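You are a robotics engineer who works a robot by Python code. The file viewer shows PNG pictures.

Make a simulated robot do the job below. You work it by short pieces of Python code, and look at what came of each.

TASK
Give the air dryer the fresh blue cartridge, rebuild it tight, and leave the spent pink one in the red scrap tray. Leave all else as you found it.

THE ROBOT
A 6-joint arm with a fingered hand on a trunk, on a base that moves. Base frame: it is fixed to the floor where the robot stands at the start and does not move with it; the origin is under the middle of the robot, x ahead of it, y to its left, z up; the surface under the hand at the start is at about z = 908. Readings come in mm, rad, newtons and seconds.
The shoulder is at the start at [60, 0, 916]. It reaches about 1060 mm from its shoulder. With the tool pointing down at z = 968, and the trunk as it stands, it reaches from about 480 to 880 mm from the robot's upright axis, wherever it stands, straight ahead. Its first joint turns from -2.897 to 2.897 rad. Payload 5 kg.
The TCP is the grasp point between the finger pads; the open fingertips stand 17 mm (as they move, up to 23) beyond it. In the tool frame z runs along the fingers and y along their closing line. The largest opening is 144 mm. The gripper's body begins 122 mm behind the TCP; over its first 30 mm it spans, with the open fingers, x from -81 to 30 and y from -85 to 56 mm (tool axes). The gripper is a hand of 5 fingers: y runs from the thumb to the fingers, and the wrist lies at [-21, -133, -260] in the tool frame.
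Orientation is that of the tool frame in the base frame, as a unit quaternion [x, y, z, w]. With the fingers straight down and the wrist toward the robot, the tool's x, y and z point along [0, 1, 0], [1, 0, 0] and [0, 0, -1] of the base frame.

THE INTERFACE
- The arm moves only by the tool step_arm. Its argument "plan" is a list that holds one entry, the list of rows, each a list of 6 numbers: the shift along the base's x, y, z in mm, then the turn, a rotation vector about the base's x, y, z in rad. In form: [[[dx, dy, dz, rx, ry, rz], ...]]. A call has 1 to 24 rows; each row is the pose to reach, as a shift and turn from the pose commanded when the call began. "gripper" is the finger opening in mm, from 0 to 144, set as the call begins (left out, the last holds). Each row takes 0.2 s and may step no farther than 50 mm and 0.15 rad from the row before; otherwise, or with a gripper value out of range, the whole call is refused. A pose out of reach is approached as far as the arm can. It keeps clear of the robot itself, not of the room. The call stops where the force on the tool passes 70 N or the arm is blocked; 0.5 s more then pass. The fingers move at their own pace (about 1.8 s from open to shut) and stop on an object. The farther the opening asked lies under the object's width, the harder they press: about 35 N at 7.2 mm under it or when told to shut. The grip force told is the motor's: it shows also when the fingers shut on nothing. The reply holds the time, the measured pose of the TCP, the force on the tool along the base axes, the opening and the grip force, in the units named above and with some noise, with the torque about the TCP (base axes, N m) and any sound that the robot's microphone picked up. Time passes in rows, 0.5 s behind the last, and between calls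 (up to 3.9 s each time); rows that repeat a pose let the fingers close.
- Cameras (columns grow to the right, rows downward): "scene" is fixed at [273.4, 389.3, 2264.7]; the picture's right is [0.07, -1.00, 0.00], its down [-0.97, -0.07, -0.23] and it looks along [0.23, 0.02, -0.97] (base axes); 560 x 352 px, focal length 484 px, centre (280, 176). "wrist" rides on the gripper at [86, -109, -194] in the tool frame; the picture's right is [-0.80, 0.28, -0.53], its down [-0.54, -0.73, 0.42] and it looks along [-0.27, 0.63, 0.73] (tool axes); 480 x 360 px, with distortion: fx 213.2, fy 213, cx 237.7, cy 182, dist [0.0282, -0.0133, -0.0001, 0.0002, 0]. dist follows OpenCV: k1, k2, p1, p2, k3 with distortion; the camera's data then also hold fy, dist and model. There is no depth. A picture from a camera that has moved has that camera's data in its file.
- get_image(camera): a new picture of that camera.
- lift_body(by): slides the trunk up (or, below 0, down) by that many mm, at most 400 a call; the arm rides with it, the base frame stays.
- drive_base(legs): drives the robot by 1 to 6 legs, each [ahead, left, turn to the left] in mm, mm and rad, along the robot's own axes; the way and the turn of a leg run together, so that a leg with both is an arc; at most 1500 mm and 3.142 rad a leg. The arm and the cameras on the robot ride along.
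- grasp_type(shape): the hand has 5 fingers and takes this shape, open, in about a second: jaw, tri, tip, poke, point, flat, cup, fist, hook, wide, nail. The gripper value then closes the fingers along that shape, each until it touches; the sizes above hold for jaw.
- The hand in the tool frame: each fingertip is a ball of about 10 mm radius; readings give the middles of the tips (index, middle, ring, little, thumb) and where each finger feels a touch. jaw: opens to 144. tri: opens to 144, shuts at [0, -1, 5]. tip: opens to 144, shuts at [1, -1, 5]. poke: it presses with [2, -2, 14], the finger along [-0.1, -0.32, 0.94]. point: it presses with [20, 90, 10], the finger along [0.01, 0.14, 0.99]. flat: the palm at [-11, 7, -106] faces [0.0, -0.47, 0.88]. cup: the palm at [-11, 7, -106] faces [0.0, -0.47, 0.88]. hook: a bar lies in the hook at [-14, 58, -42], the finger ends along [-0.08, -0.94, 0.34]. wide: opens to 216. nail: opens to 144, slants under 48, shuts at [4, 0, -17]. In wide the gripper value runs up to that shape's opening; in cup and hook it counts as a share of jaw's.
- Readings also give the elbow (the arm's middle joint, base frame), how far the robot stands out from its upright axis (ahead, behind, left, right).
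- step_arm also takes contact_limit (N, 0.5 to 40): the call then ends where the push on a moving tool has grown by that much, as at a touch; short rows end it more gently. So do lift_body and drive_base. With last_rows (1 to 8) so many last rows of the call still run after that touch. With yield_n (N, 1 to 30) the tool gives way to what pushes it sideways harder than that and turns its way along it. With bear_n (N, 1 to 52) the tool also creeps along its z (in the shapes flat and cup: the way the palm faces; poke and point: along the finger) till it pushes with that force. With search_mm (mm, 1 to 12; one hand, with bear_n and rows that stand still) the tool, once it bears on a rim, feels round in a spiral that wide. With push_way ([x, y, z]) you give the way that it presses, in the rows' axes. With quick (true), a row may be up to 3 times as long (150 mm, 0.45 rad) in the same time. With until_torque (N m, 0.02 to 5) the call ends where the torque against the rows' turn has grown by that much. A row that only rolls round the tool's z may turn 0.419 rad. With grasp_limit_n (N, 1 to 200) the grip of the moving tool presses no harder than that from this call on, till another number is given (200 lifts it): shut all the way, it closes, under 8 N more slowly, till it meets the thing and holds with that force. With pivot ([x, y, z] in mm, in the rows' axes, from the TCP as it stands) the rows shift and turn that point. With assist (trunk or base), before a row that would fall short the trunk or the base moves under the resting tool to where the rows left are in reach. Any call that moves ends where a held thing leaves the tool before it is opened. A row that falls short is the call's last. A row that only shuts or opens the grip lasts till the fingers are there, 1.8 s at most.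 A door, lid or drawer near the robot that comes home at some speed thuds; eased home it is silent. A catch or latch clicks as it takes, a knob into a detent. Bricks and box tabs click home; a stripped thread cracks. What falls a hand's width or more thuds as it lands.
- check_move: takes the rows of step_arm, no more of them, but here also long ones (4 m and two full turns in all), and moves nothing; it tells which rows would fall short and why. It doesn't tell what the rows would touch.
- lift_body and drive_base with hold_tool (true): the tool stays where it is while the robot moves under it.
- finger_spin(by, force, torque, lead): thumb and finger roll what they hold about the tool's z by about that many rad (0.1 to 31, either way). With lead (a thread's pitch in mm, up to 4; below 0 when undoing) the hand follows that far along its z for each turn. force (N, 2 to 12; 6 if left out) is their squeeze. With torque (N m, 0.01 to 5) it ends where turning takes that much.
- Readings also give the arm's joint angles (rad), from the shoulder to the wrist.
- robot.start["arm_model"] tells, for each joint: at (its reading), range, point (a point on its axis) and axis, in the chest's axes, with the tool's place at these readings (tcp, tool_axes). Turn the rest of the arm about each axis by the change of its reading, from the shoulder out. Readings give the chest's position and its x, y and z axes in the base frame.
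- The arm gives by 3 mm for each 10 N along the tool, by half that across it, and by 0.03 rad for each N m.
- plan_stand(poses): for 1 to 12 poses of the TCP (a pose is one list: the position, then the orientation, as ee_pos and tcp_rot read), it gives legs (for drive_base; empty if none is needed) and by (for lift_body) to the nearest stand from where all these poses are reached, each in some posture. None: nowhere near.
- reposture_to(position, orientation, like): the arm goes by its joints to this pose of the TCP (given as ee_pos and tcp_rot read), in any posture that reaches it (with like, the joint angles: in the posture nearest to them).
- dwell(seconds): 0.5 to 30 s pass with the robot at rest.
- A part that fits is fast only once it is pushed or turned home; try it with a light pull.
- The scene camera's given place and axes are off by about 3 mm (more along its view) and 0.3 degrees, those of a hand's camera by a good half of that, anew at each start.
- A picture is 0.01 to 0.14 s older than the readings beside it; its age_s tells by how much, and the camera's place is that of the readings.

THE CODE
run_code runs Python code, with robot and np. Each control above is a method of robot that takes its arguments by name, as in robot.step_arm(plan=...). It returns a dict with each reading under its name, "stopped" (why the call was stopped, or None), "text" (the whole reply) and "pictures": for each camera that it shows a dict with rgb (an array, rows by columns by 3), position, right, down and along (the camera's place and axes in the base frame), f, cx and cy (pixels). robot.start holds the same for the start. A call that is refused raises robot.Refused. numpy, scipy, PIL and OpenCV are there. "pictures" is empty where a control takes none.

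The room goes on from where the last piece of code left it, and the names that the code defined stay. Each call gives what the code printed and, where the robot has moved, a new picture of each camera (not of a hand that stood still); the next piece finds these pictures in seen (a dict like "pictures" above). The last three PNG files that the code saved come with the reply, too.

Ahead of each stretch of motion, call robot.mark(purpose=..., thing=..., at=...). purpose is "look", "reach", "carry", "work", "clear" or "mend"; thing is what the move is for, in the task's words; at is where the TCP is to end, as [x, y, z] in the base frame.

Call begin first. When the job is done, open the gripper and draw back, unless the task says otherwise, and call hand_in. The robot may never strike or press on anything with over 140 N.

Request:
begin()

```text
The code runs in /workdir/runs/start0.
t: 0.0
ee_pos: [532.5, 80.3, 1031.1]
tcp_rot: [0.707, 0.707, 0.0, 0.0]
ft_force: [0.0, -0.3, 0.9]
ft_torque: [-0.01, 0.01, 0.02]
width: 143.9
finger_force: 0.1
shape: jaw
fingertips: [[9.2, 80.8, 5.0], [-15.5, 82.5, 5.5], [-39.0, 82.5, 0.0], [-61.3, 79.7, -25.3], [-0.7, -82.9, 2.9]]
joint angles: [-0.171, -0.3, 0.0, 1.901, -0.415, 1.061, -0.068]
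elbow: [-9.0, -11.6, 1265.7]
trunk travel left (down, up): [-325.0, 265.0]
robot x, y, heading: [-0.2, 0.7, 0.001]
stands out: [640.0, 319.0, 319.0, 319.0]
chest position: [1.0, -0.4, 916.4]
chest axes: [[1.0, 0.0, -0.0004], [0.0, 1.0, -0.0005], [0.0004, 0.0005, 1.0]]
at 0 s; pictures: scene, wrist
```

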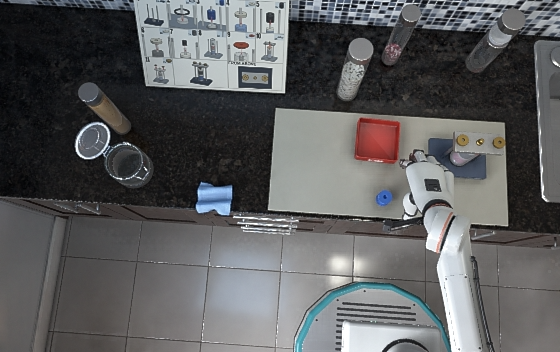

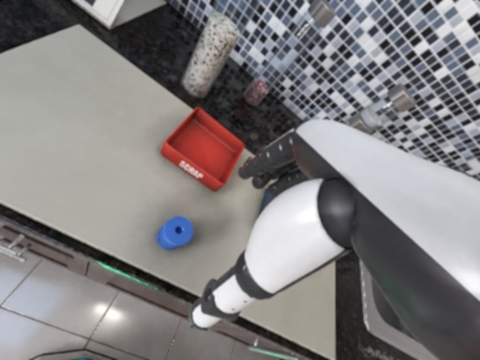

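```python
from PIL import Image
import numpy as np
print(robot.start.keys())
print(robot.start['arm_model'])
for k,p in robot.start['pictures'].items():
    print(k,{a:b for a,b in p.items() if a!='rgb'})
ims=[robot.get_image(camera='scene') for i in range(12)]
print(ims[0].keys())
def pic(r,c): return r['pictures'][c]
S=np.mean([pic(r,'scene')['rgb'].astype(float) for r in ims],axis=0)
def crop(a,box,s,name):
    im=Image.fromarray(np.clip(a,0,255).astype(np.uint8)).crop(box)
    im=im.resize((int(im.width*s),int(im.height*s)),Image.BICUBIC); im.save(name)
crop(S,(130,0,295,100),7,'sheet.png')
crop(S,(340,100,520,240),6,'dryer.png')
crop(S,(0,0,560,352),2.5,'all.png')
```

```text
dict_keys(['stopped', 'text', 't', 'ee_pos', 'tcp_rot', 'ft_force', 'ft_torque', 'width', 'finger_force', 'shape', 'fingertips', 'joint angles', 'elbow', 'trunk travel left (down, up)', 'robot x, y, heading', 'stands out', 'chest position', 'chest axes', 'pictures', 'arm_model'])
{'at': [-0.17139, -0.30055, 0.0, 1.90066, -0.41591, 1.06081, -0.06737], 'range': [[-2.86234, 2.86234], [-1.46608, 2.05949], [0.0, 0.0], [0.03491, 2.56563], [-2.86234, 2.86234], [-2.86234, 2.86234], [-3.00197, 3.00197]], 'point': [[59.7, -0.4, -171.4], [59.7, -0.5, 0.3], [28.7, -5.9, 101.6], [-6.8, -12.2, 349.7], [123.6, 10.4, 385.0], [398.4, 57.9, 377.0], [440.5, 58.0, 321.1]], 'axis': [[0.0004, 0.0005, -1.0], [-0.1705, 0.9854, 0.0005], [0.0, 0.0, 0.0], [-0.1705, 0.9854, 0.0005], [0.9849, 0.1704, -0.0289], [0.3476, 0.8642, -0.3637], [0.6022, 0.0005, -0.7984]], 'slides': [False, False, False, False, False, False, False], 'tcp': [531.8, 79.4, 116.8], 'tool_axes': [[-0.0001, 1.0, 0.0006], [1.0, 0.0001, 0.0005], [0.0005, 0.0006, -1.0]]}
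scene {'position': array([ 273.4,  389.3, 2264.7]), 'right': array([ 0.0705, -0.9975,  0.    ]), 'down': array([-0.9717, -0.0687, -0.2262]), 'along': array([ 0.2257,  0.0159, -0.9741]), 'f': 483.6, 'cx': 280.0, 'cy': 176.0, 'age_s': 0.043}
wrist {'position': array([ 425.4,  167. , 1226.1]), 'right': array([ 0.2843, -0.7961,  0.5342]), 'down': array([-0.7261, -0.5427, -0.4222]), 'along': array([ 0.626 , -0.2678, -0.7324]), 'f': 213.2, 'cx': 237.7, 'cy': 182.0, 'fy': 213.0, 'dist': array([ 0.0282, -0.0133, -0.0001,  0.0002,  0.    ]), 'model': 'radial', 'age_s': 0.044}
dict_keys(['stopped', 'text', 'taken', 'pictures'])
at 0 s; pictures: sheet.png, dryer.png, all.png
```

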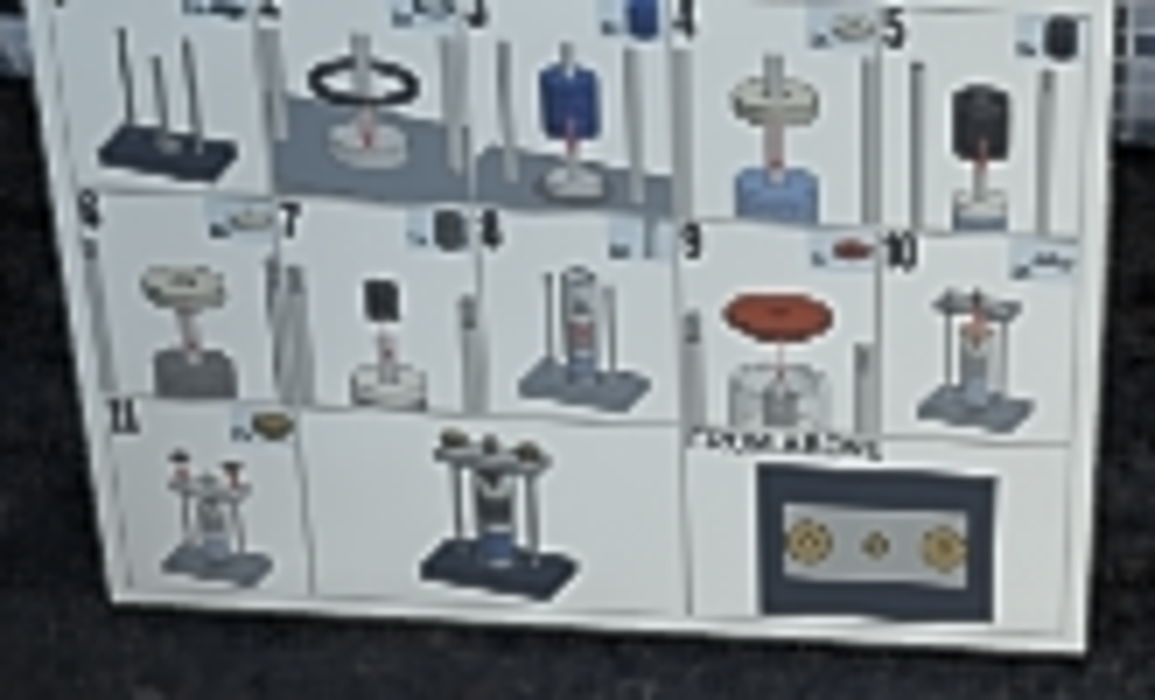

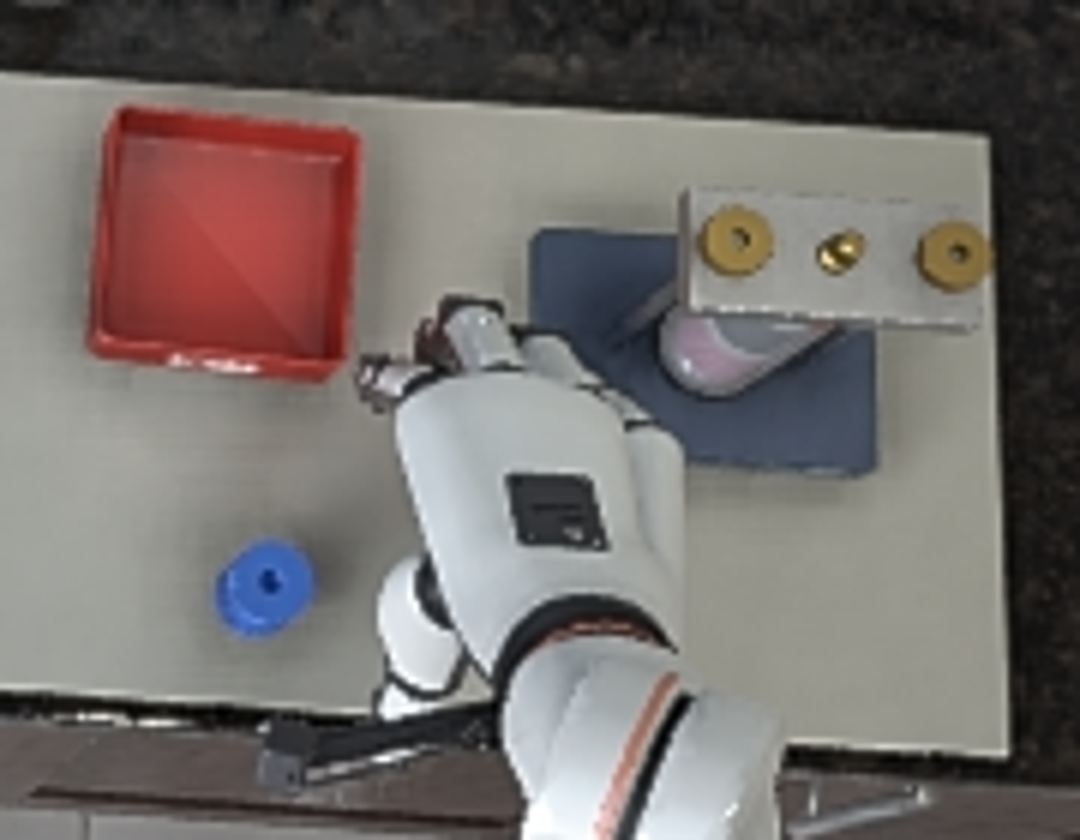

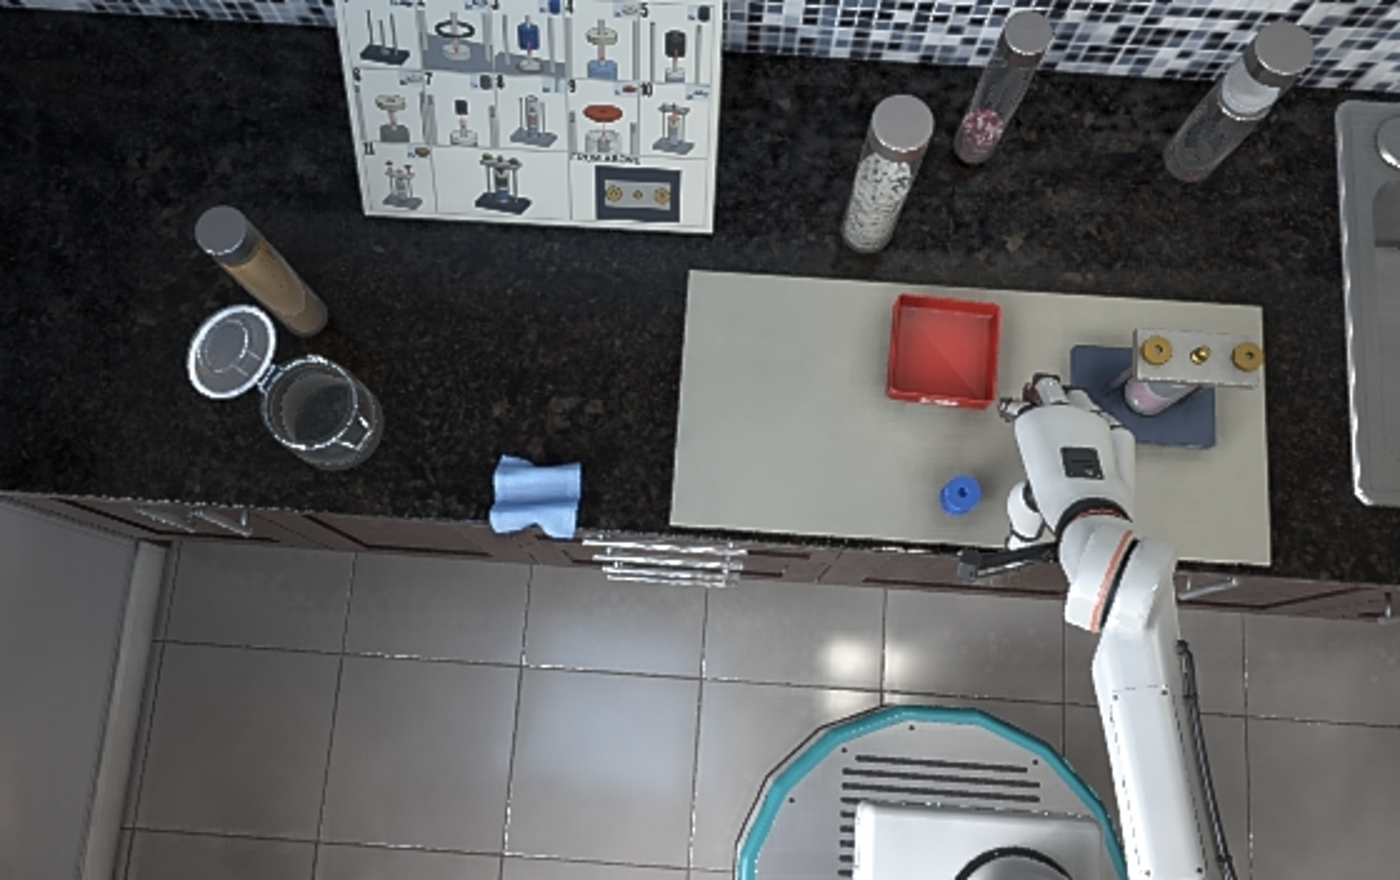

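```python
import cv2
from scipy.spatial.transform import Rotation as Rot
np.set_printoptions(precision=1,suppress=True,linewidth=160)
def ray(p,u,v):
    if 'dist' in p:
        K=np.array([[p['f'],0,p['cx']],[0,p['fy'],p['cy']],[0,0,1]])
        x,y=cv2.undistortPoints(np.array([[[u,v]]],float),K,np.array(p['dist'])).ravel()
    else: x,y=(u-p['cx'])/p['f'],(v-p['cy'])/p['f']
    d=np.array(p['along'])+x*np.array(p['right'])+y*np.array(p['down'])
    return np.array(p['position'],float),d/np.linalg.norm(d)
def onz(p,u,v,z):
    o,d=ray(p,u,v); return o+d*(z-o[2])/d[2]
def proj(p,X):
    X=np.atleast_2d(np.array(X,float))-p['position']
    z=X@p['along']; x=X@p['right']/z; y=X@p['down']/z
    if 'dist' in p:
        k1,k2,p1,p2,k3=p['dist']; r2=x*x+y*y; s=1+k1*r2+k2*r2*r2
        x,y=x*s+2*p1*x*y+p2*(r2+2*x*x), y*s+p1*(r2+2*y*y)+2*p2*x*y
        return np.stack([p['cx']+p['f']*x,p['cy']+p['fy']*y],1)
    return np.stack([p['cx']+p['f']*x,p['cy']+p['f']*y],1)
def snap(cam,n=8):
    rs=[robot.get_image(camera=cam)['pictures'][cam] for i in range(n)]
    p=dict(rs[0]); p['rgb']=np.mean([r['rgb'].astype(float) for r in rs],0)
    for k in ('position','right','down','along'): p[k]=np.mean([r[k] for r in rs],0)
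    return p
sc0=snap('scene',16); w0=snap('wrist',16)
def c2(x,y): return 340+x/6,100+y/6   # pixel-edge convention
for n,(x,y),z in [('base FL',(533,228),920),('base NR',(875,472),920),('tray FL',(120,107),940),('tray FR',(362,128),940),('tray NL',(88,345),940),('tray NR',(335,372),940),('blue top',(270,578),945),('tube base',(705,350),925),('mat FR',(990,135),908),('mat NR',(1010,755),908)]:
    print(n,onz(sc0,*c2(x,y),z))
for z in (1060,1080,1100,1120):
    print(z,[onz(sc0,*c2(*q),z) for q in [(740,238),(845,247),(958,253),(690,190),(690,310),(978,327)]])
print('mat',onz(sc0,690/2.5,270/2.5,908),onz(sc0,671/2.5,524/2.5,908))
print('jars',[onz(sc0,x/2.5,y/2.5,905) for x,y in [(866,228),(975,143),(1190,158)]])
crop(w0['rgb'],(0,0,480,360),3,'w.png')
crop(sc0['rgb'],(420,120,520,190),12,'d.png')
```

```text
base FL [728.6 -12.4 920. ]
base NR [ 618.6 -174.6  920. ]
tray FL [769.  192.3 940. ]
tray FR [766.5  75.7 940. ]
tray NL [649.  203.4 940. ]
tray NR [644.   86.7 940. ]
blue top [541.9 116.2 945. ]
tube base [671.6 -93.  925. ]
mat FR [ 796.6 -240.5  908. ]
mat NR [ 489.5 -239.3  908. ]
1060 [array([ 683. ,  -60.2, 1060. ]), array([ 682.1, -105.5, 1060. ]), array([ 682.9, -154.3, 1060. ]), array([ 703.4,  -38.8, 1060. ]), array([ 648.9,  -38.2, 1060. ]), array([ 650.1, -161.8, 1060. ])]
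1080 [array([ 676.2,  -52.7, 1080. ]), array([ 675.3,  -97.3, 1080. ]), array([ 676.1, -145.3, 1080. ]), array([ 696.3,  -31.7, 1080. ]), array([ 642.7,  -31.1, 1080. ]), array([ 643.8, -152.7, 1080. ])]
1100 [array([ 669.4,  -45.2, 1100. ]), array([ 668.6,  -89.1, 1100. ]), array([ 669.3, -136.2, 1100. ]), array([ 689.1,  -24.6, 1100. ]), array([ 636.5,  -24. , 1100. ]), array([ 637.5, -143.5, 1100. ])]
1120 [array([ 662.6,  -37.8, 1120. ]), array([ 661.8,  -80.9, 1120. ]), array([ 662.5, -127.2, 1120. ]), array([ 682. ,  -17.5, 1120. ]), array([ 630.2,  -16.9, 1120. ]), array([ 631.3, -134.4, 1120. ])]
mat [794.2 438.  908. ] [487.9 437.3 908. ]
jars [array([863.8, 230.7, 905. ]), array([984.6, 102. , 905. ]), array([ 983.1, -160.2,  905. ])]
at 0 s; pictures: w.png, d.png
```

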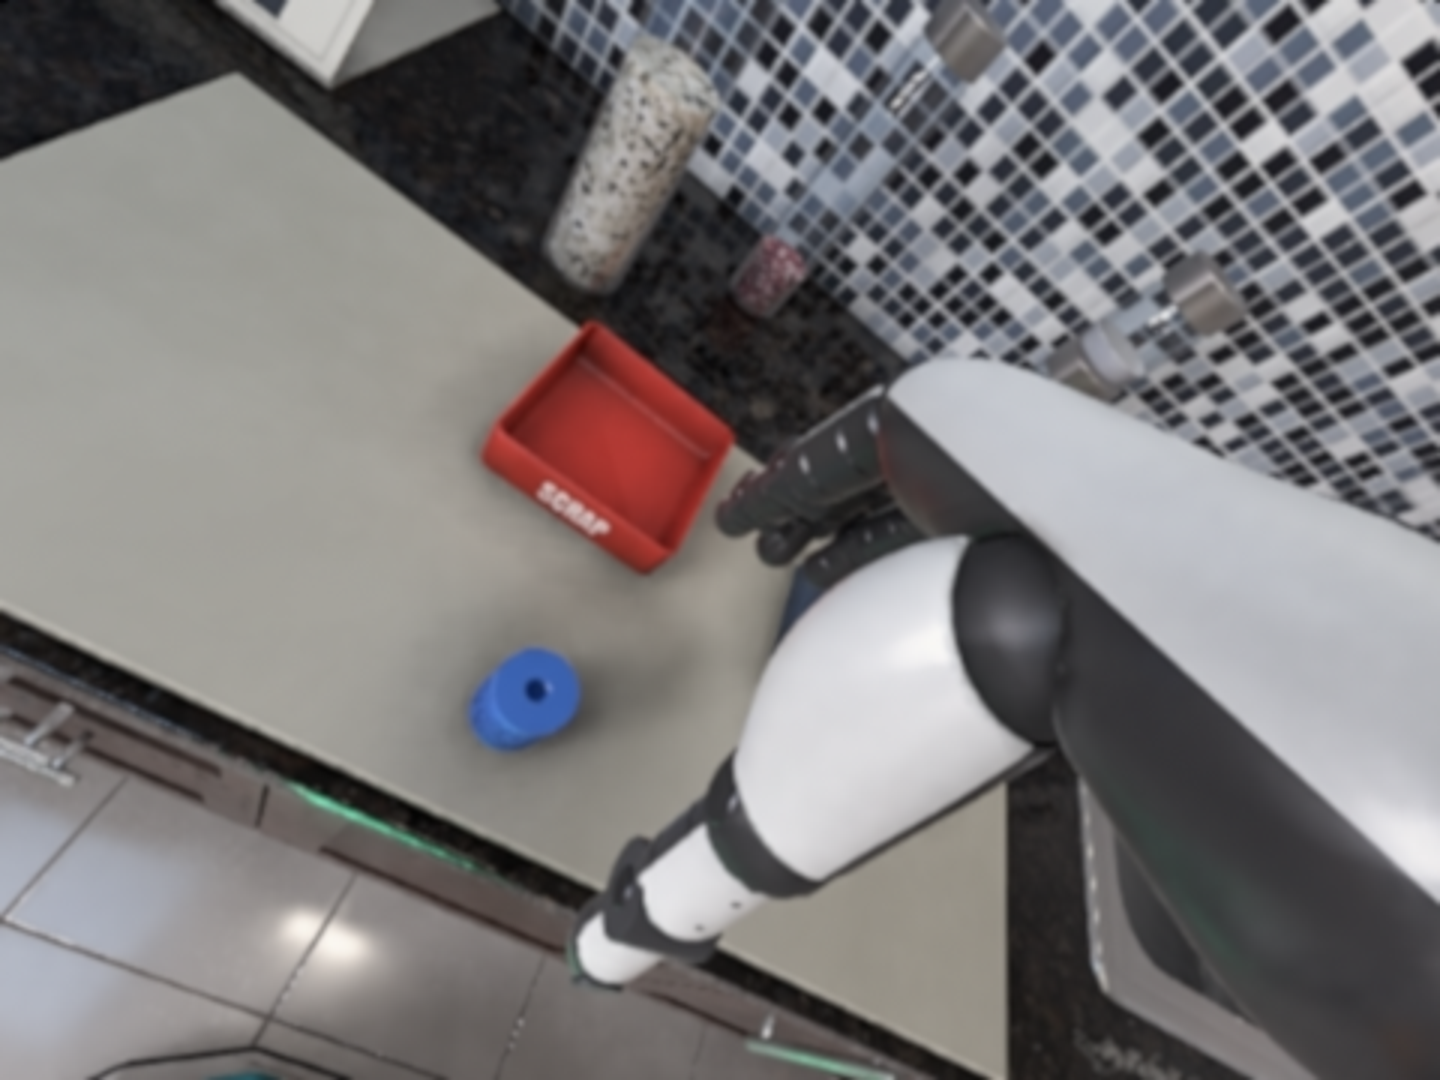

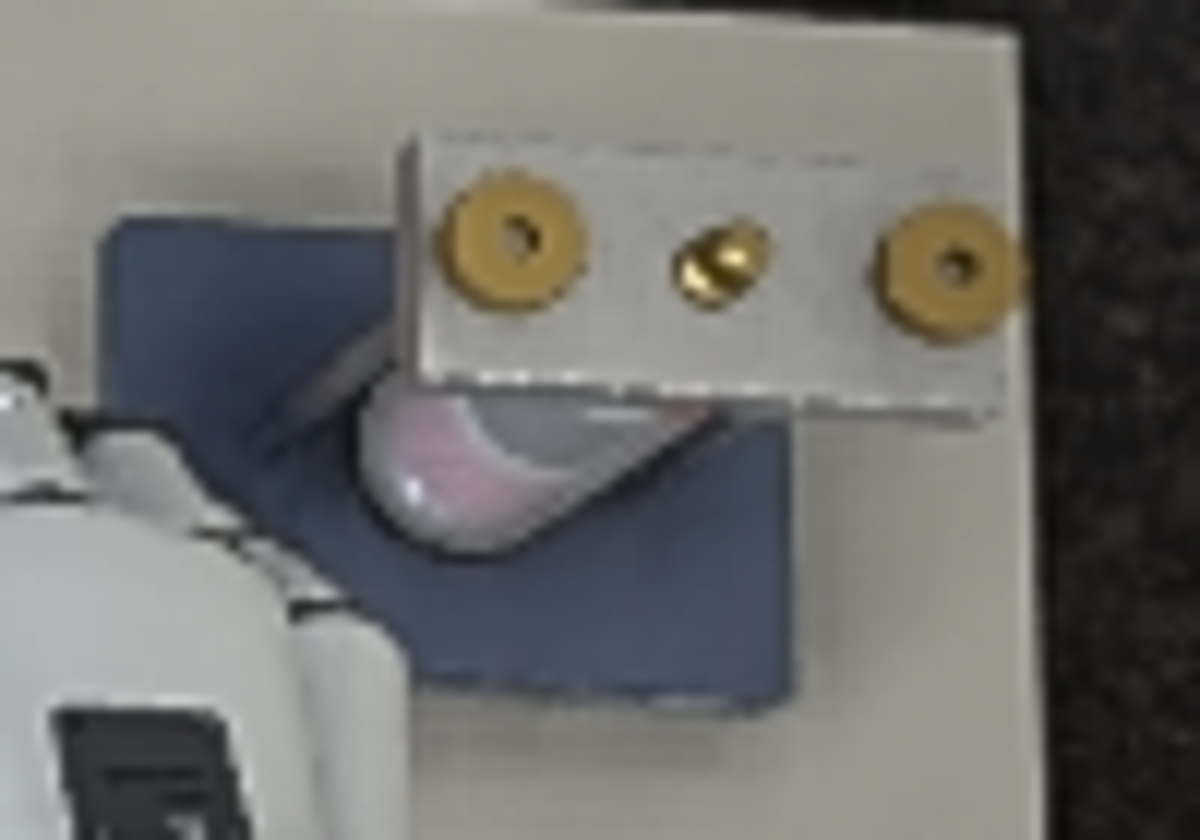

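```python
from scipy.spatial.transform import Slerp
R0=Rot.from_quat([2**-.5,2**-.5,0,0])
st={'r':robot.start}
LOG=[]
def upd(r,show=True):
    st['r']=r; LOG.append({k:v for k,v in r.items() if k!='pictures'})
    if show:
        e=(Rot.from_quat(r['tcp_rot'])*R0.inv()).as_rotvec()
        print('t',r['t'],'pos',r['ee_pos'],'rv',[round(float(x),3) for x in e],'F',r['ft_force'],'T',r['ft_torque'],'w',r['width'],'gf',r['finger_force'],'stop',r['stopped'])
        for k in r:
            if k not in robot.start and k not in('pictures',): print('  ',k,r[k])
    return r
def P(): return np.array(st['r']['ee_pos'],float)
def Q(): return Rot.from_quat(st['r']['tcp_rot'])
def rows_for(pts,R=None,v=35,w=0.12,rad=40,ease=True,rspan=(0,1),p0=None,q0=None):
    p0=P() if p0 is None else np.array(p0,float); q0=Q() if q0 is None else q0
    pts=[p0]+[np.array(p,float) for p in pts]
    path=[pts[0]]
    for i in range(1,len(pts)-1):
        a,b,c=pts[i-1],pts[i],pts[i+1]
        la,lc=np.linalg.norm(b-a),np.linalg.norm(c-b)
        ra=min(rad,la*(0.9 if i==1 else 0.5)); rc=min(rad,lc*(0.9 if i==len(pts)-2 else 0.5))
        A=b+(a-b)/la*ra; C=b+(c-b)/lc*rc
        for t in np.linspace(0,1,15): path.append((1-t)**2*A+2*t*(1-t)*b+t*t*C)
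    path.append(pts[-1]); path=np.array(path)
    s=np.r_[0,np.cumsum(np.linalg.norm(np.diff(path,axis=0),axis=1))]
    rv=np.zeros(3) if R is None else (R*q0.inv()).as_rotvec()
    k=1.3 if ease else 1
    n=int(max(1,np.ceil(k*s[-1]/v),np.ceil(k*np.linalg.norm(rv)/w/(rspan[1]-rspan[0]))))
    t=np.arange(1,n+1)/n
    u=0.45*t+0.55*(3*t*t-2*t**3) if ease else t
    rows=[]
    for x in u:
        p=np.array([np.interp(x*s[-1],s,path[:,j]) for j in range(3)])
        y=np.clip((x-rspan[0])/(rspan[1]-rspan[0]),0,1)
        rows.append([float(a) for a in np.r_[p-p0,rv*y]])
    return rows
def run(rows,**kw):
    base=np.zeros(6)
    while rows:
        ch,rows=rows[:24],rows[24:]
        rel=[list(map(float,np.r_[np.array(r[:3])-base[:3],(Rot.from_rotvec(r[3:])*Rot.from_rotvec(base[3:]).inv()).as_rotvec()])) for r in ch]
        r=upd(robot.step_arm(plan=[rel],**kw)); base=np.array(ch[-1])
        if r['stopped']: break
    return r
def go(pts,R=None,v=35,w=0.12,rad=40,ease=True,rspan=(0,1),**kw):
    return run(rows_for(pts,R,v,w,rad,ease,rspan),**kw)
def chk(pts,R=None,p0=None):
    rows=rows_for(pts,R,v=80,w=0.3)
    print(robot.check_move(plan=[rows[:24]])['text'])
chk([[540,60,1150],[672,-140,1190],[672,-140,1090]],R0)
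robot.mark(purpose='reach',thing='right brass nut of the air dryer',at=[672,-140,1090])
r=upd(robot.grasp_type(shape='tip')); print(r['text'])
```

```text
every row is in reach
fingertips at the last pose, as now bent (base frame): [[753.0, -131.0, 1086.0], [754.0, -156.0, 1085.0], [755.0, -179.0, 1091.0], [752.0, -201.0, 1117.0], [589.0, -140.0, 1088.0]]
t 0.9 pos [532.4, 80.3, 1031.4] rv [0.0, 0.0, -0.003] F [0.0, -0.8, 0.0] T [0.0, 0.0, -0.01] w 139.8 gf 0.0 stop None
t: 0.9
ee_pos: [532.4, 80.3, 1031.4]
tcp_rot: [0.708, 0.706, 0.0, 0.0]
ft_force: [0.0, -0.8, 0.0]
ft_torque: [0.0, 0.0, -0.01]
width: 139.8
finger_force: 0.0
shape: tip
fingertips: [[0.4, 75.7, 6.9], [-13.7, -4.5, -59.5], [-37.8, -9.9, -75.9], [-51.7, -12.8, -80.6], [-0.7, -82.9, 2.9]]
joint angles: [-0.173, -0.302, 0.0, 1.901, -0.419, 1.061, -0.065]
elbow: [-9.1, -11.6, 1269.2]
trunk travel left (down, up): [-325.0, 265.0]
robot x, y, heading: [-0.2, 0.7, 0.001]
stands out: [622.0, 319.0, 319.0, 319.0]
chest position: [1.0, -0.4, 916.4]
chest axes: [[1.0, 0.0, -0.0003], [0.0, 1.0, -0.0005], [0.0003, 0.0005, 1.0]]
at 1 s; pictures: scene, wrist
```

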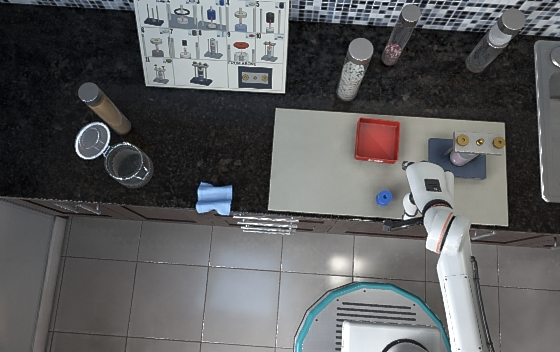

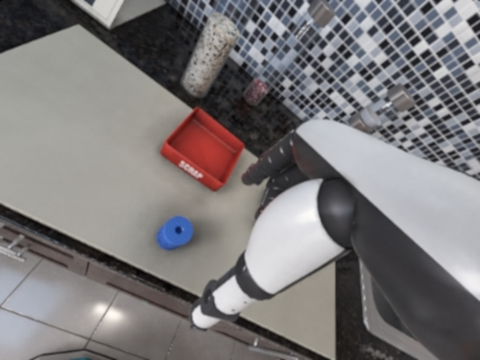

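```python
go([[528,0,1100],[555,-135,1140]],R0,gripper=56,rad=80)
print(st['r']['fingertips'])
w1=snap('wrist',12); sc1=snap('scene',12)
crop(w1['rgb'],(120,70,320,270),6,'w.png')
crop(sc1['rgb'],(400,100,560,240),6,'d.png')
```

```text
t 3.5 pos [554.0, -135.9, 1140.7] rv [0.003, 0.003, 0.0] F [0.1, 0.3, -0.6] T [-0.02, 0.02, 0.0] w 53.5 gf 0.0 stop None
   joints allow a turn about the tool's z of [1.92, -1.396]
[[0.0, 38.5, 5.6], [-12.5, -6.1, -67.2], [-35.4, -10.2, -79.0], [-51.5, -10.9, -86.8], [0.1, -39.2, 3.9]]
at 3 s; pictures: scene, wrist, w.png, d.png
```

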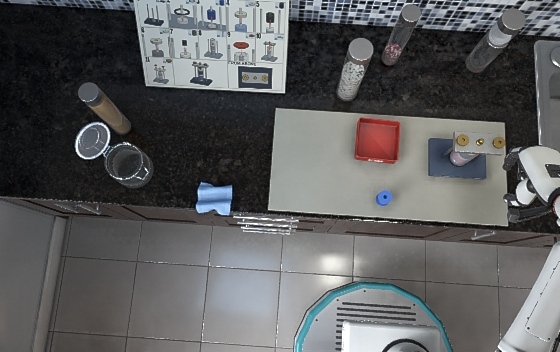

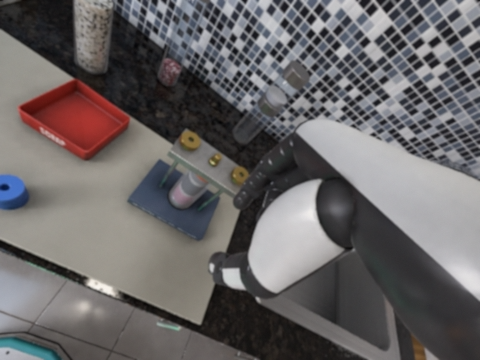

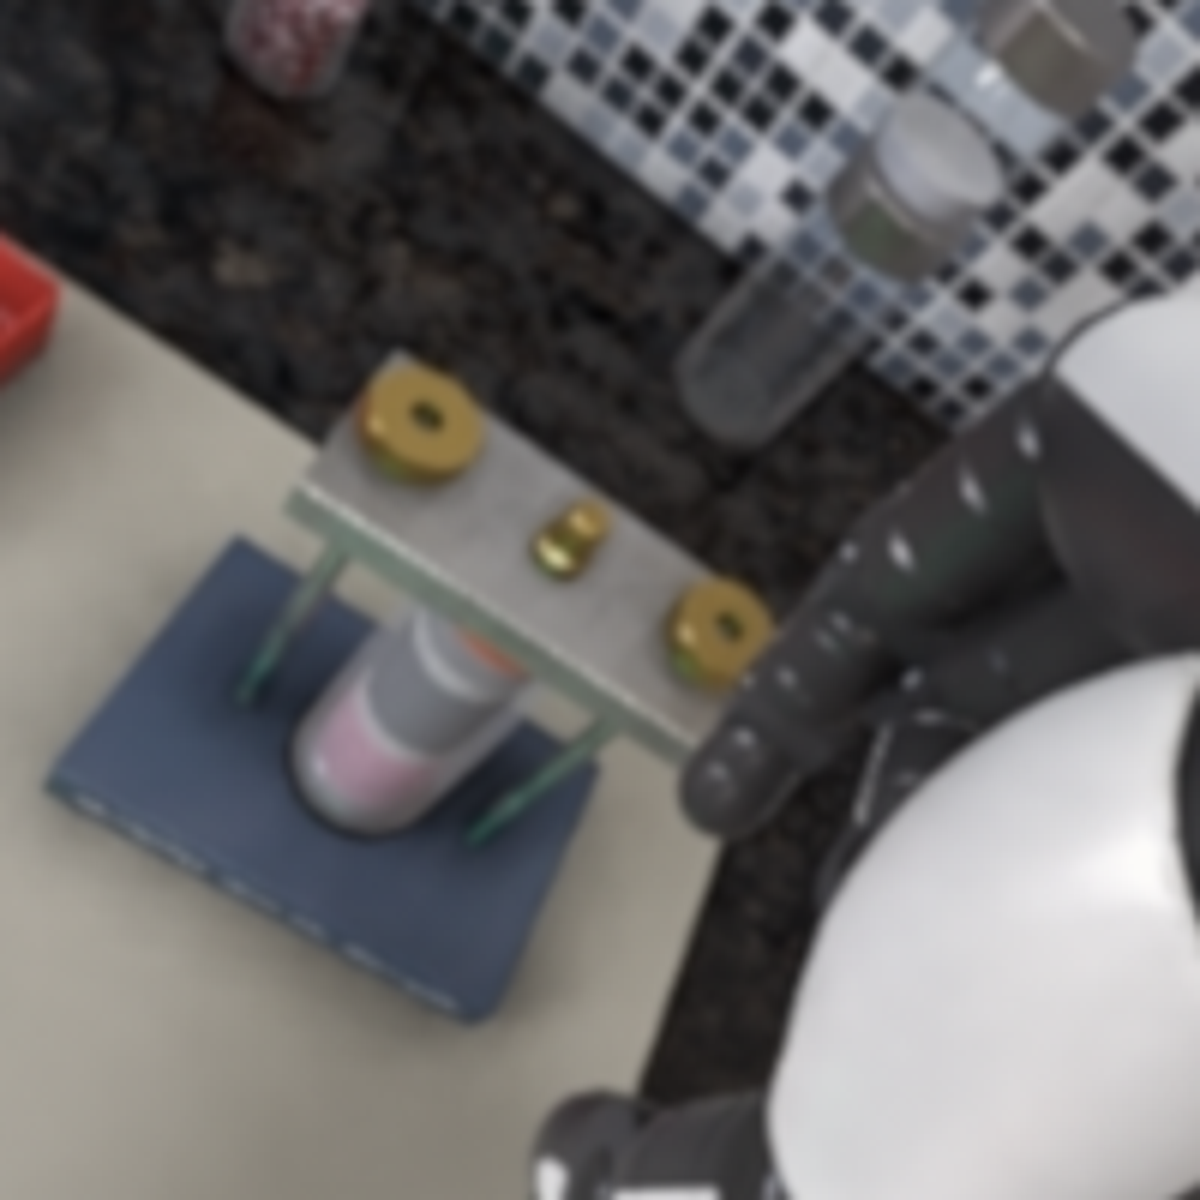

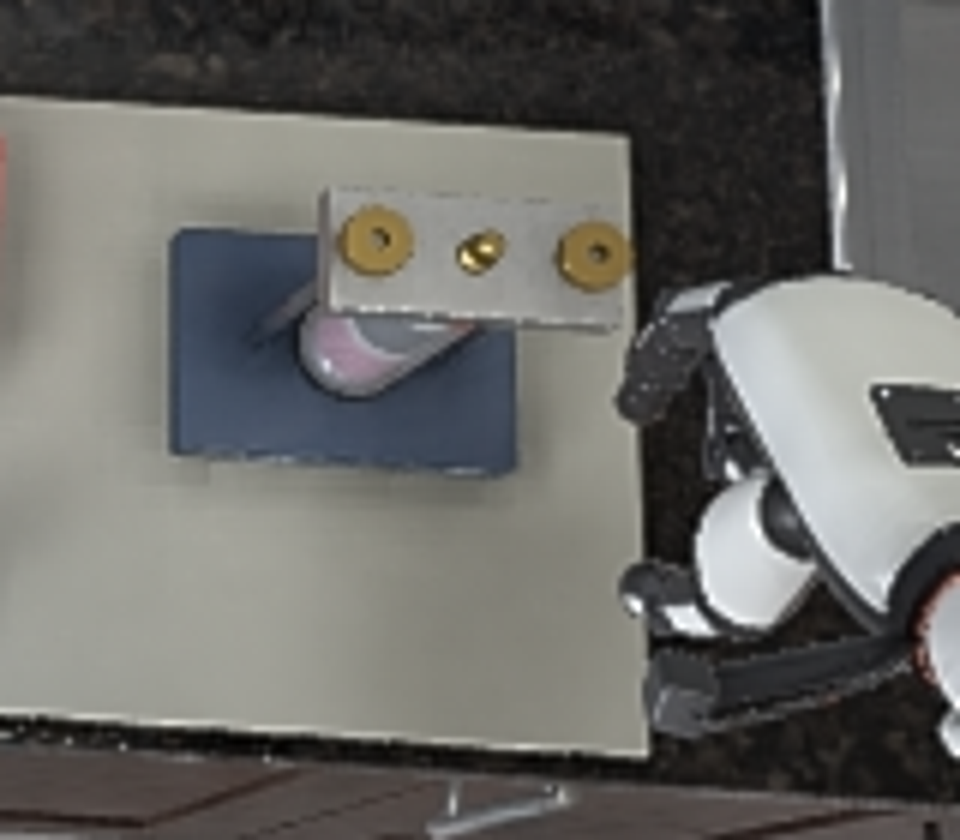

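```python
def tri(*obs):
    A=np.zeros((3,3)); b=np.zeros(3); rs=[]
    for p,u,v in obs:
        o,d=ray(p,u,v); M=np.eye(3)-np.outer(d,d); wt=1 if 'dist' in p else 0.5
        A+=wt*M; b+=wt*M@o; rs.append((o,M))
    X=np.linalg.solve(A,b); return X,[round(float(np.linalg.norm(M@(X-o))),1) for o,M in rs]
W=lambda x,y:(w1,120+x/6,70+y/6)
Sx=lambda x,y:(sc1,400+x/6,100+y/6)
for n,a,b in [('nutL',(427,415),(380,238)),('nutR',(729,624),(598,253)),('fit top',(590,519),(490,243)),('plate NL',(303,482),(332,309)),('plate FL',(398,348),(331,188)),('base FL',(238,535),(176,228)),('base NL',(48,778),(176,455)),('base NR',(482,1022),(518,474)),('rodL base',(247,697),(255,338))]:
    print(n,tri(W(*a),Sx(*b)))
print('blue',tri((w0,536/3,689/3),(sc0,*c2(270,578))))
print('matFL',tri((w0,237/3,72/3),(sc0,690/2.5,270/2.5)))
def tips(r=None):
    r=r or st['r']; return np.array(r['ee_pos'])+Rot.from_quat(r['tcp_rot']).apply(np.array(r['fingertips']))
print((proj(w1,tips())-[120,70])*6,(proj(sc1,tips())-[400,100])*6)
from PIL import ImageDraw
def circ(c,r,n=48):
    a=np.linspace(0,2*np.pi,n+1); return np.array(c,float)+r*np.stack([np.cos(a),np.sin(a),0*a],1)
def ov(p,box,s,name,curves=(),gain=1.0,sharp=0,gam=1.0):
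    a=p['rgb'].astype(float)
    if sharp: a=a+sharp*(a-cv2.GaussianBlur(a,(0,0),1.2))
    a=255*np.clip(a*gain/255,0,1)**gam
    im=Image.fromarray(a.astype(np.uint8)).crop(box); im=im.resize((int(im.width*s),int(im.height*s)),Image.BICUBIC)
    d=ImageDraw.Draw(im); cols=['red','lime','cyan','yellow','magenta','orange']
    for i,c in enumerate(curves):
        q=(proj(p,c)-box[:2])*s
        if len(q)==1: x,y=q[0]; d.line([x-5,y,x+5,y],fill=cols[i%6]); d.line([x,y-5,x,y+5],fill=cols[i%6])
        else: d.line([tuple(x) for x in q],fill=cols[i%6])
    if name: im.save(name)
    return im
ov(w1,(150,115,260,225),11,'w.png',sharp=1.5)
```

```text
nutL (array([ 670.1,  -45.6, 1094.2]), [1.0, 2.0])
nutR (array([ 671.9, -139.4, 1091.7]), [0.3, 0.6])
fit top (array([ 672. ,  -92.6, 1094.4]), [0.4, 0.9])
plate NL (array([ 642.1,  -30.7, 1080.3]), [0.7, 1.4])
plate FL (array([ 695.3,  -29.8, 1081.7]), [1.0, 2.0])
base FL (array([726.7, -12.1, 922.4]), [0.7, 1.5])
base NL (array([612.9, -12.1, 923.7]), [0.9, 1.7])
base NR (array([ 615.6, -174.1,  915.5]), [2.2, 4.5])
rodL base (array([671.1, -47.3, 926.1]), [1.8, 3.6])
blue (array([546.4, 113.1, 920.9]), [0.9, 1.9])
matFL (array([789.9, 439.5, 913.6]), [1.3, 2.7])
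[[ 726.5  793.6]
 [ 989.9  904.5]
 [1167.6  986.9]
 [1296.2 1034.3]
 [ 602.5 1161.5]] [[641.8 410.1]
 [769.6 480.4]
 [848.5 488.4]
 [904.1 488.7]
 [650.8 599.5]]
at 3 s; pictures: w.png
```

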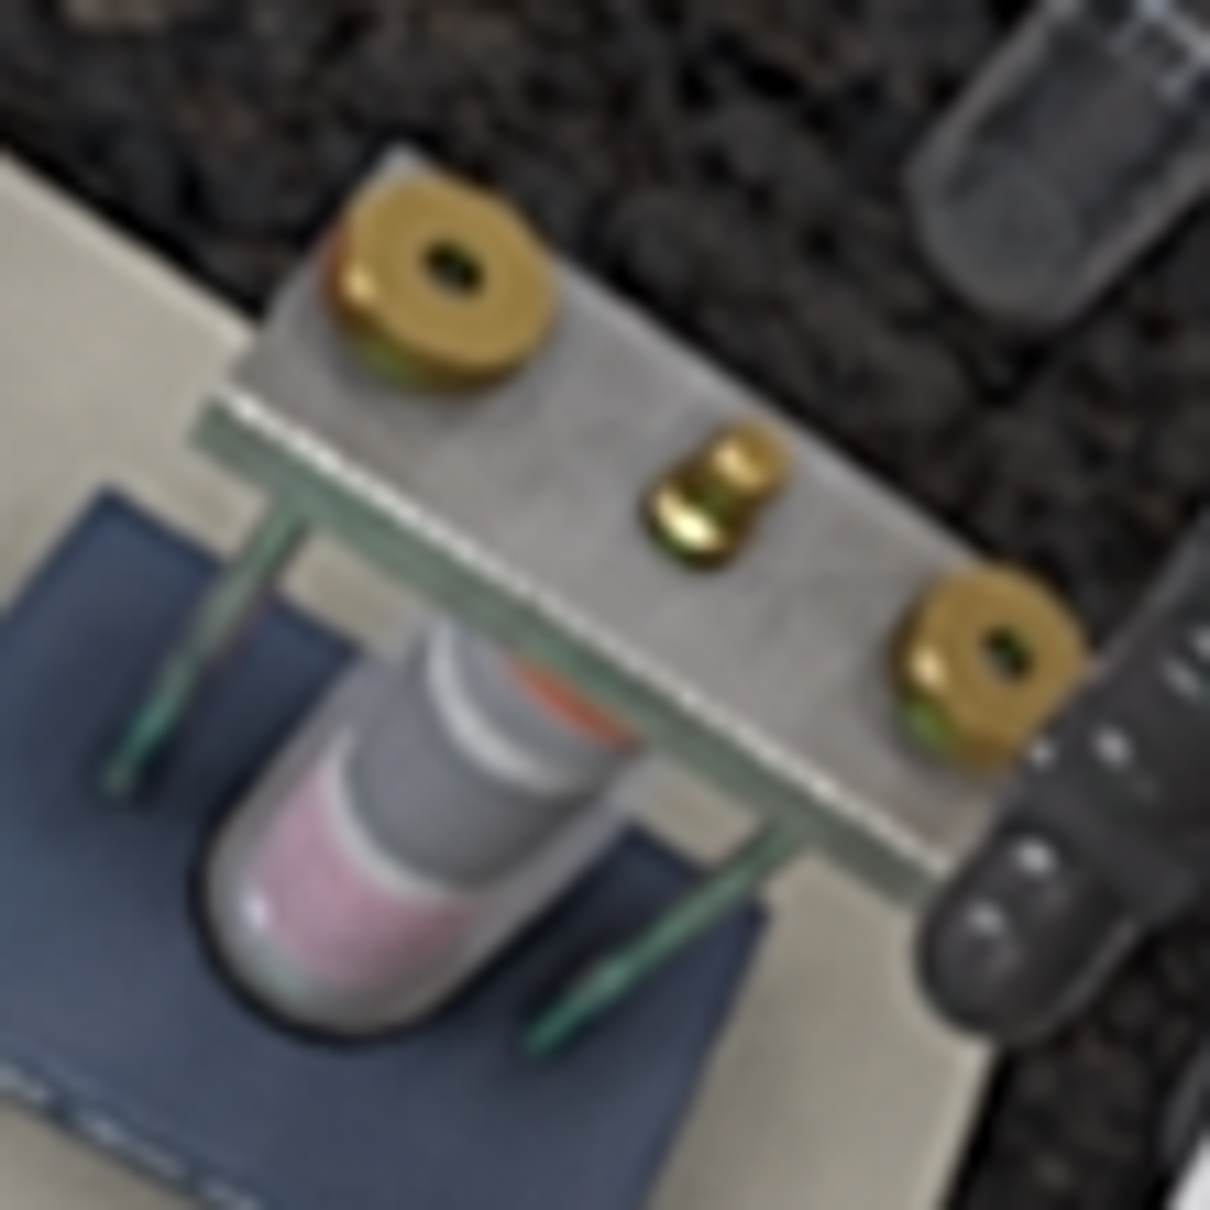

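```python
def rect(c,dx,dy,yaw=0):
    q=np.array([[1,1],[1,-1],[-1,-1],[-1,1],[1,1]])*[dx/2,dy/2]; q=np.c_[q,np.zeros(5)]
    q=np.vstack([np.linspace(q[i],q[i+1],8) for i in range(4)])
    return Rot.from_rotvec([0,0,yaw]).apply(q)+c
C=np.array([671.,-93.,0])
cur=[circ([671,-46,1092],15),circ([671.5,-139.5,1092],15),rect(C+[0,0,1078],54,124),rect(C+[0,0,1068],54,124),rect(C+[0,0,920],110,160),circ(C+[0,0,922],25),circ(C+[0,0,932],17),circ(C+[0,0,970],17),circ(C+[0,0,1015],17),circ(C+[0,0,1063],25),[[671,-46,920],[671,-46,1092]],[[671.5,-139.5,920],[671.5,-139.5,1092]]]
ov(w1,(120,115,260,245),9,'w.png',cur,sharp=1.5)
ov(sc1,(420,120,520,190),12,'d.png',cur)
a=ov(w1,(0,160,50,220),10,None,sharp=1); b=ov(w0,(150,200,200,260),10,None,sharp=1); c=ov(sc1,(371,183,396,213),20,None)
def cat(ims,name):
    I=Image.new('RGB',(sum(i.width for i in ims),max(i.height for i in ims))); x=0
    for i in ims: I.paste(i,(x,0)); x+=i.width
    I.save(name)
cat([a,b,c],'b.png')
```

```text
at 3 s; pictures: w.png, d.png, b.png
```

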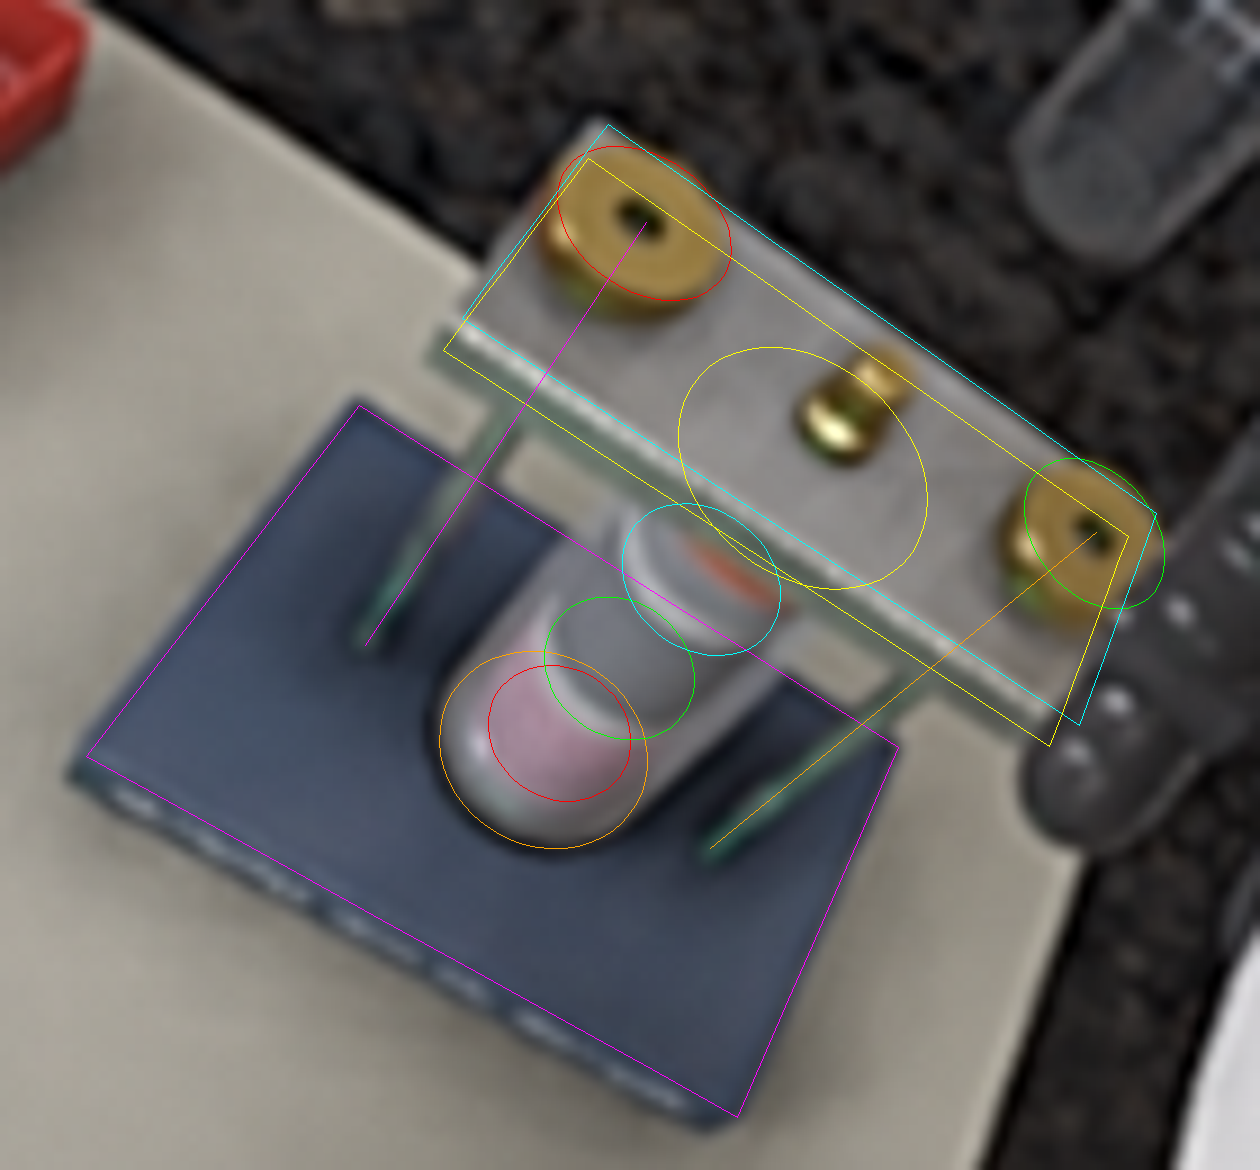

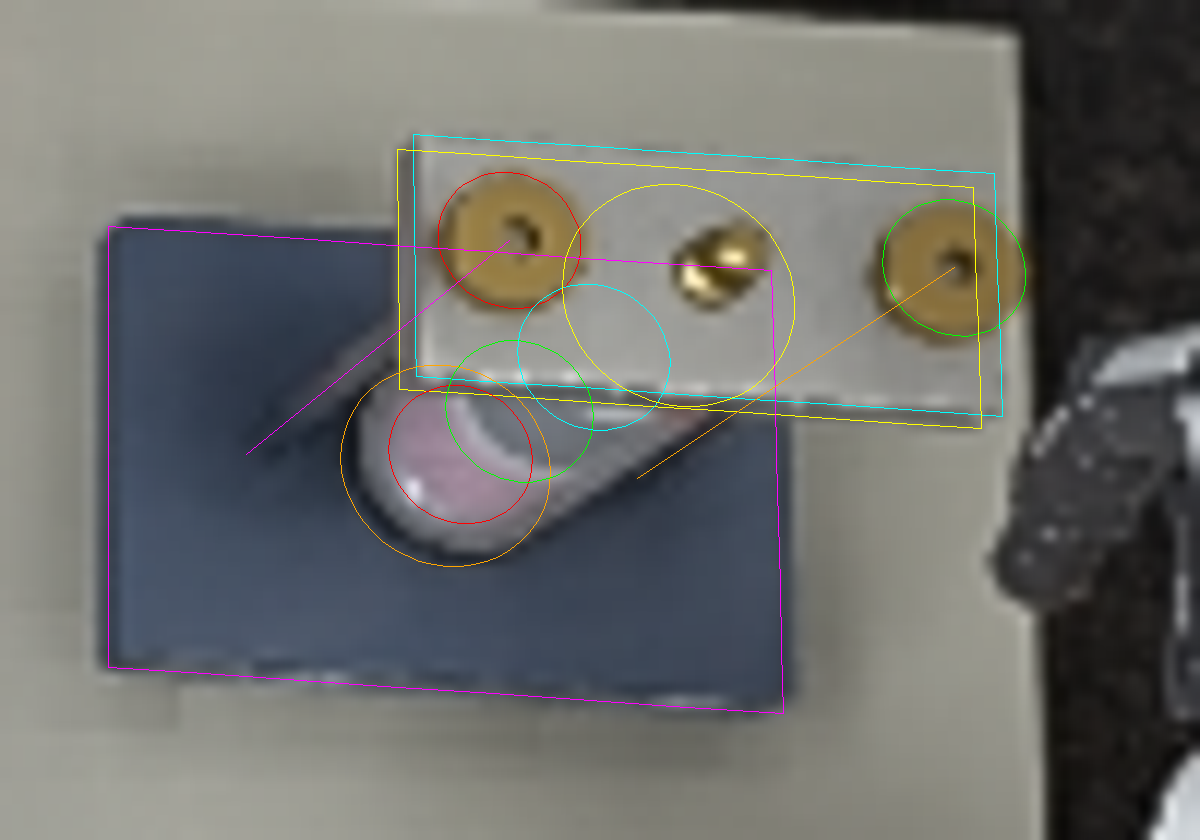

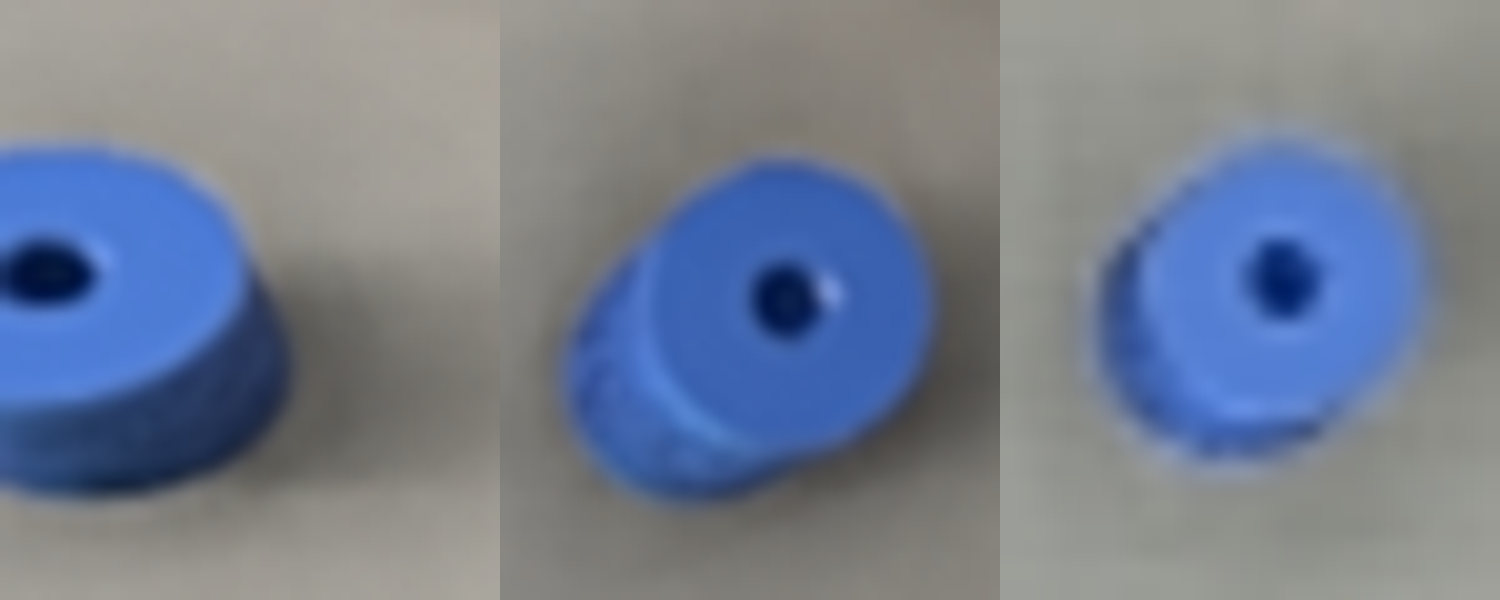

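```python
print('blue',tri((w1,4.5,187.4),(w0,178.7,229.9)),tri((w1,4.5,187.4),(w0,178.7,229.9),(sc1,385.15,196.9)))
go([[665,-139.5,1140],[671.5,-139.5,1120]],R0,gripper=46,rad=25)
print(st['r']['fingertips'])
w2=snap('wrist',12)
ov(w2,(140,130,280,270),9,'w.png',cur[:4],sharp=1.5)
```

```text
blue (array([533.9, 119. , 950.7]), [0.2, 0.2]) (array([534.9, 118.6, 951. ]), [1.3, 0.9, 4.4])
t 5.3 pos [670.1, -139.9, 1119.4] rv [0.0, 0.003, 0.0] F [-0.1, -1.0, -0.2] T [-0.03, 0.0, 0.0] w 43.3 gf 0.1 stop None
   joints allow a turn about the tool's z of [1.571, -0.873]
[[0.6, 32.0, 5.8], [-11.5, -4.6, -66.4], [-35.1, -10.1, -78.1], [-51.8, -11.5, -87.9], [-1.1, -33.1, 3.5]]
at 5 s; pictures: scene, wrist, w.png
```

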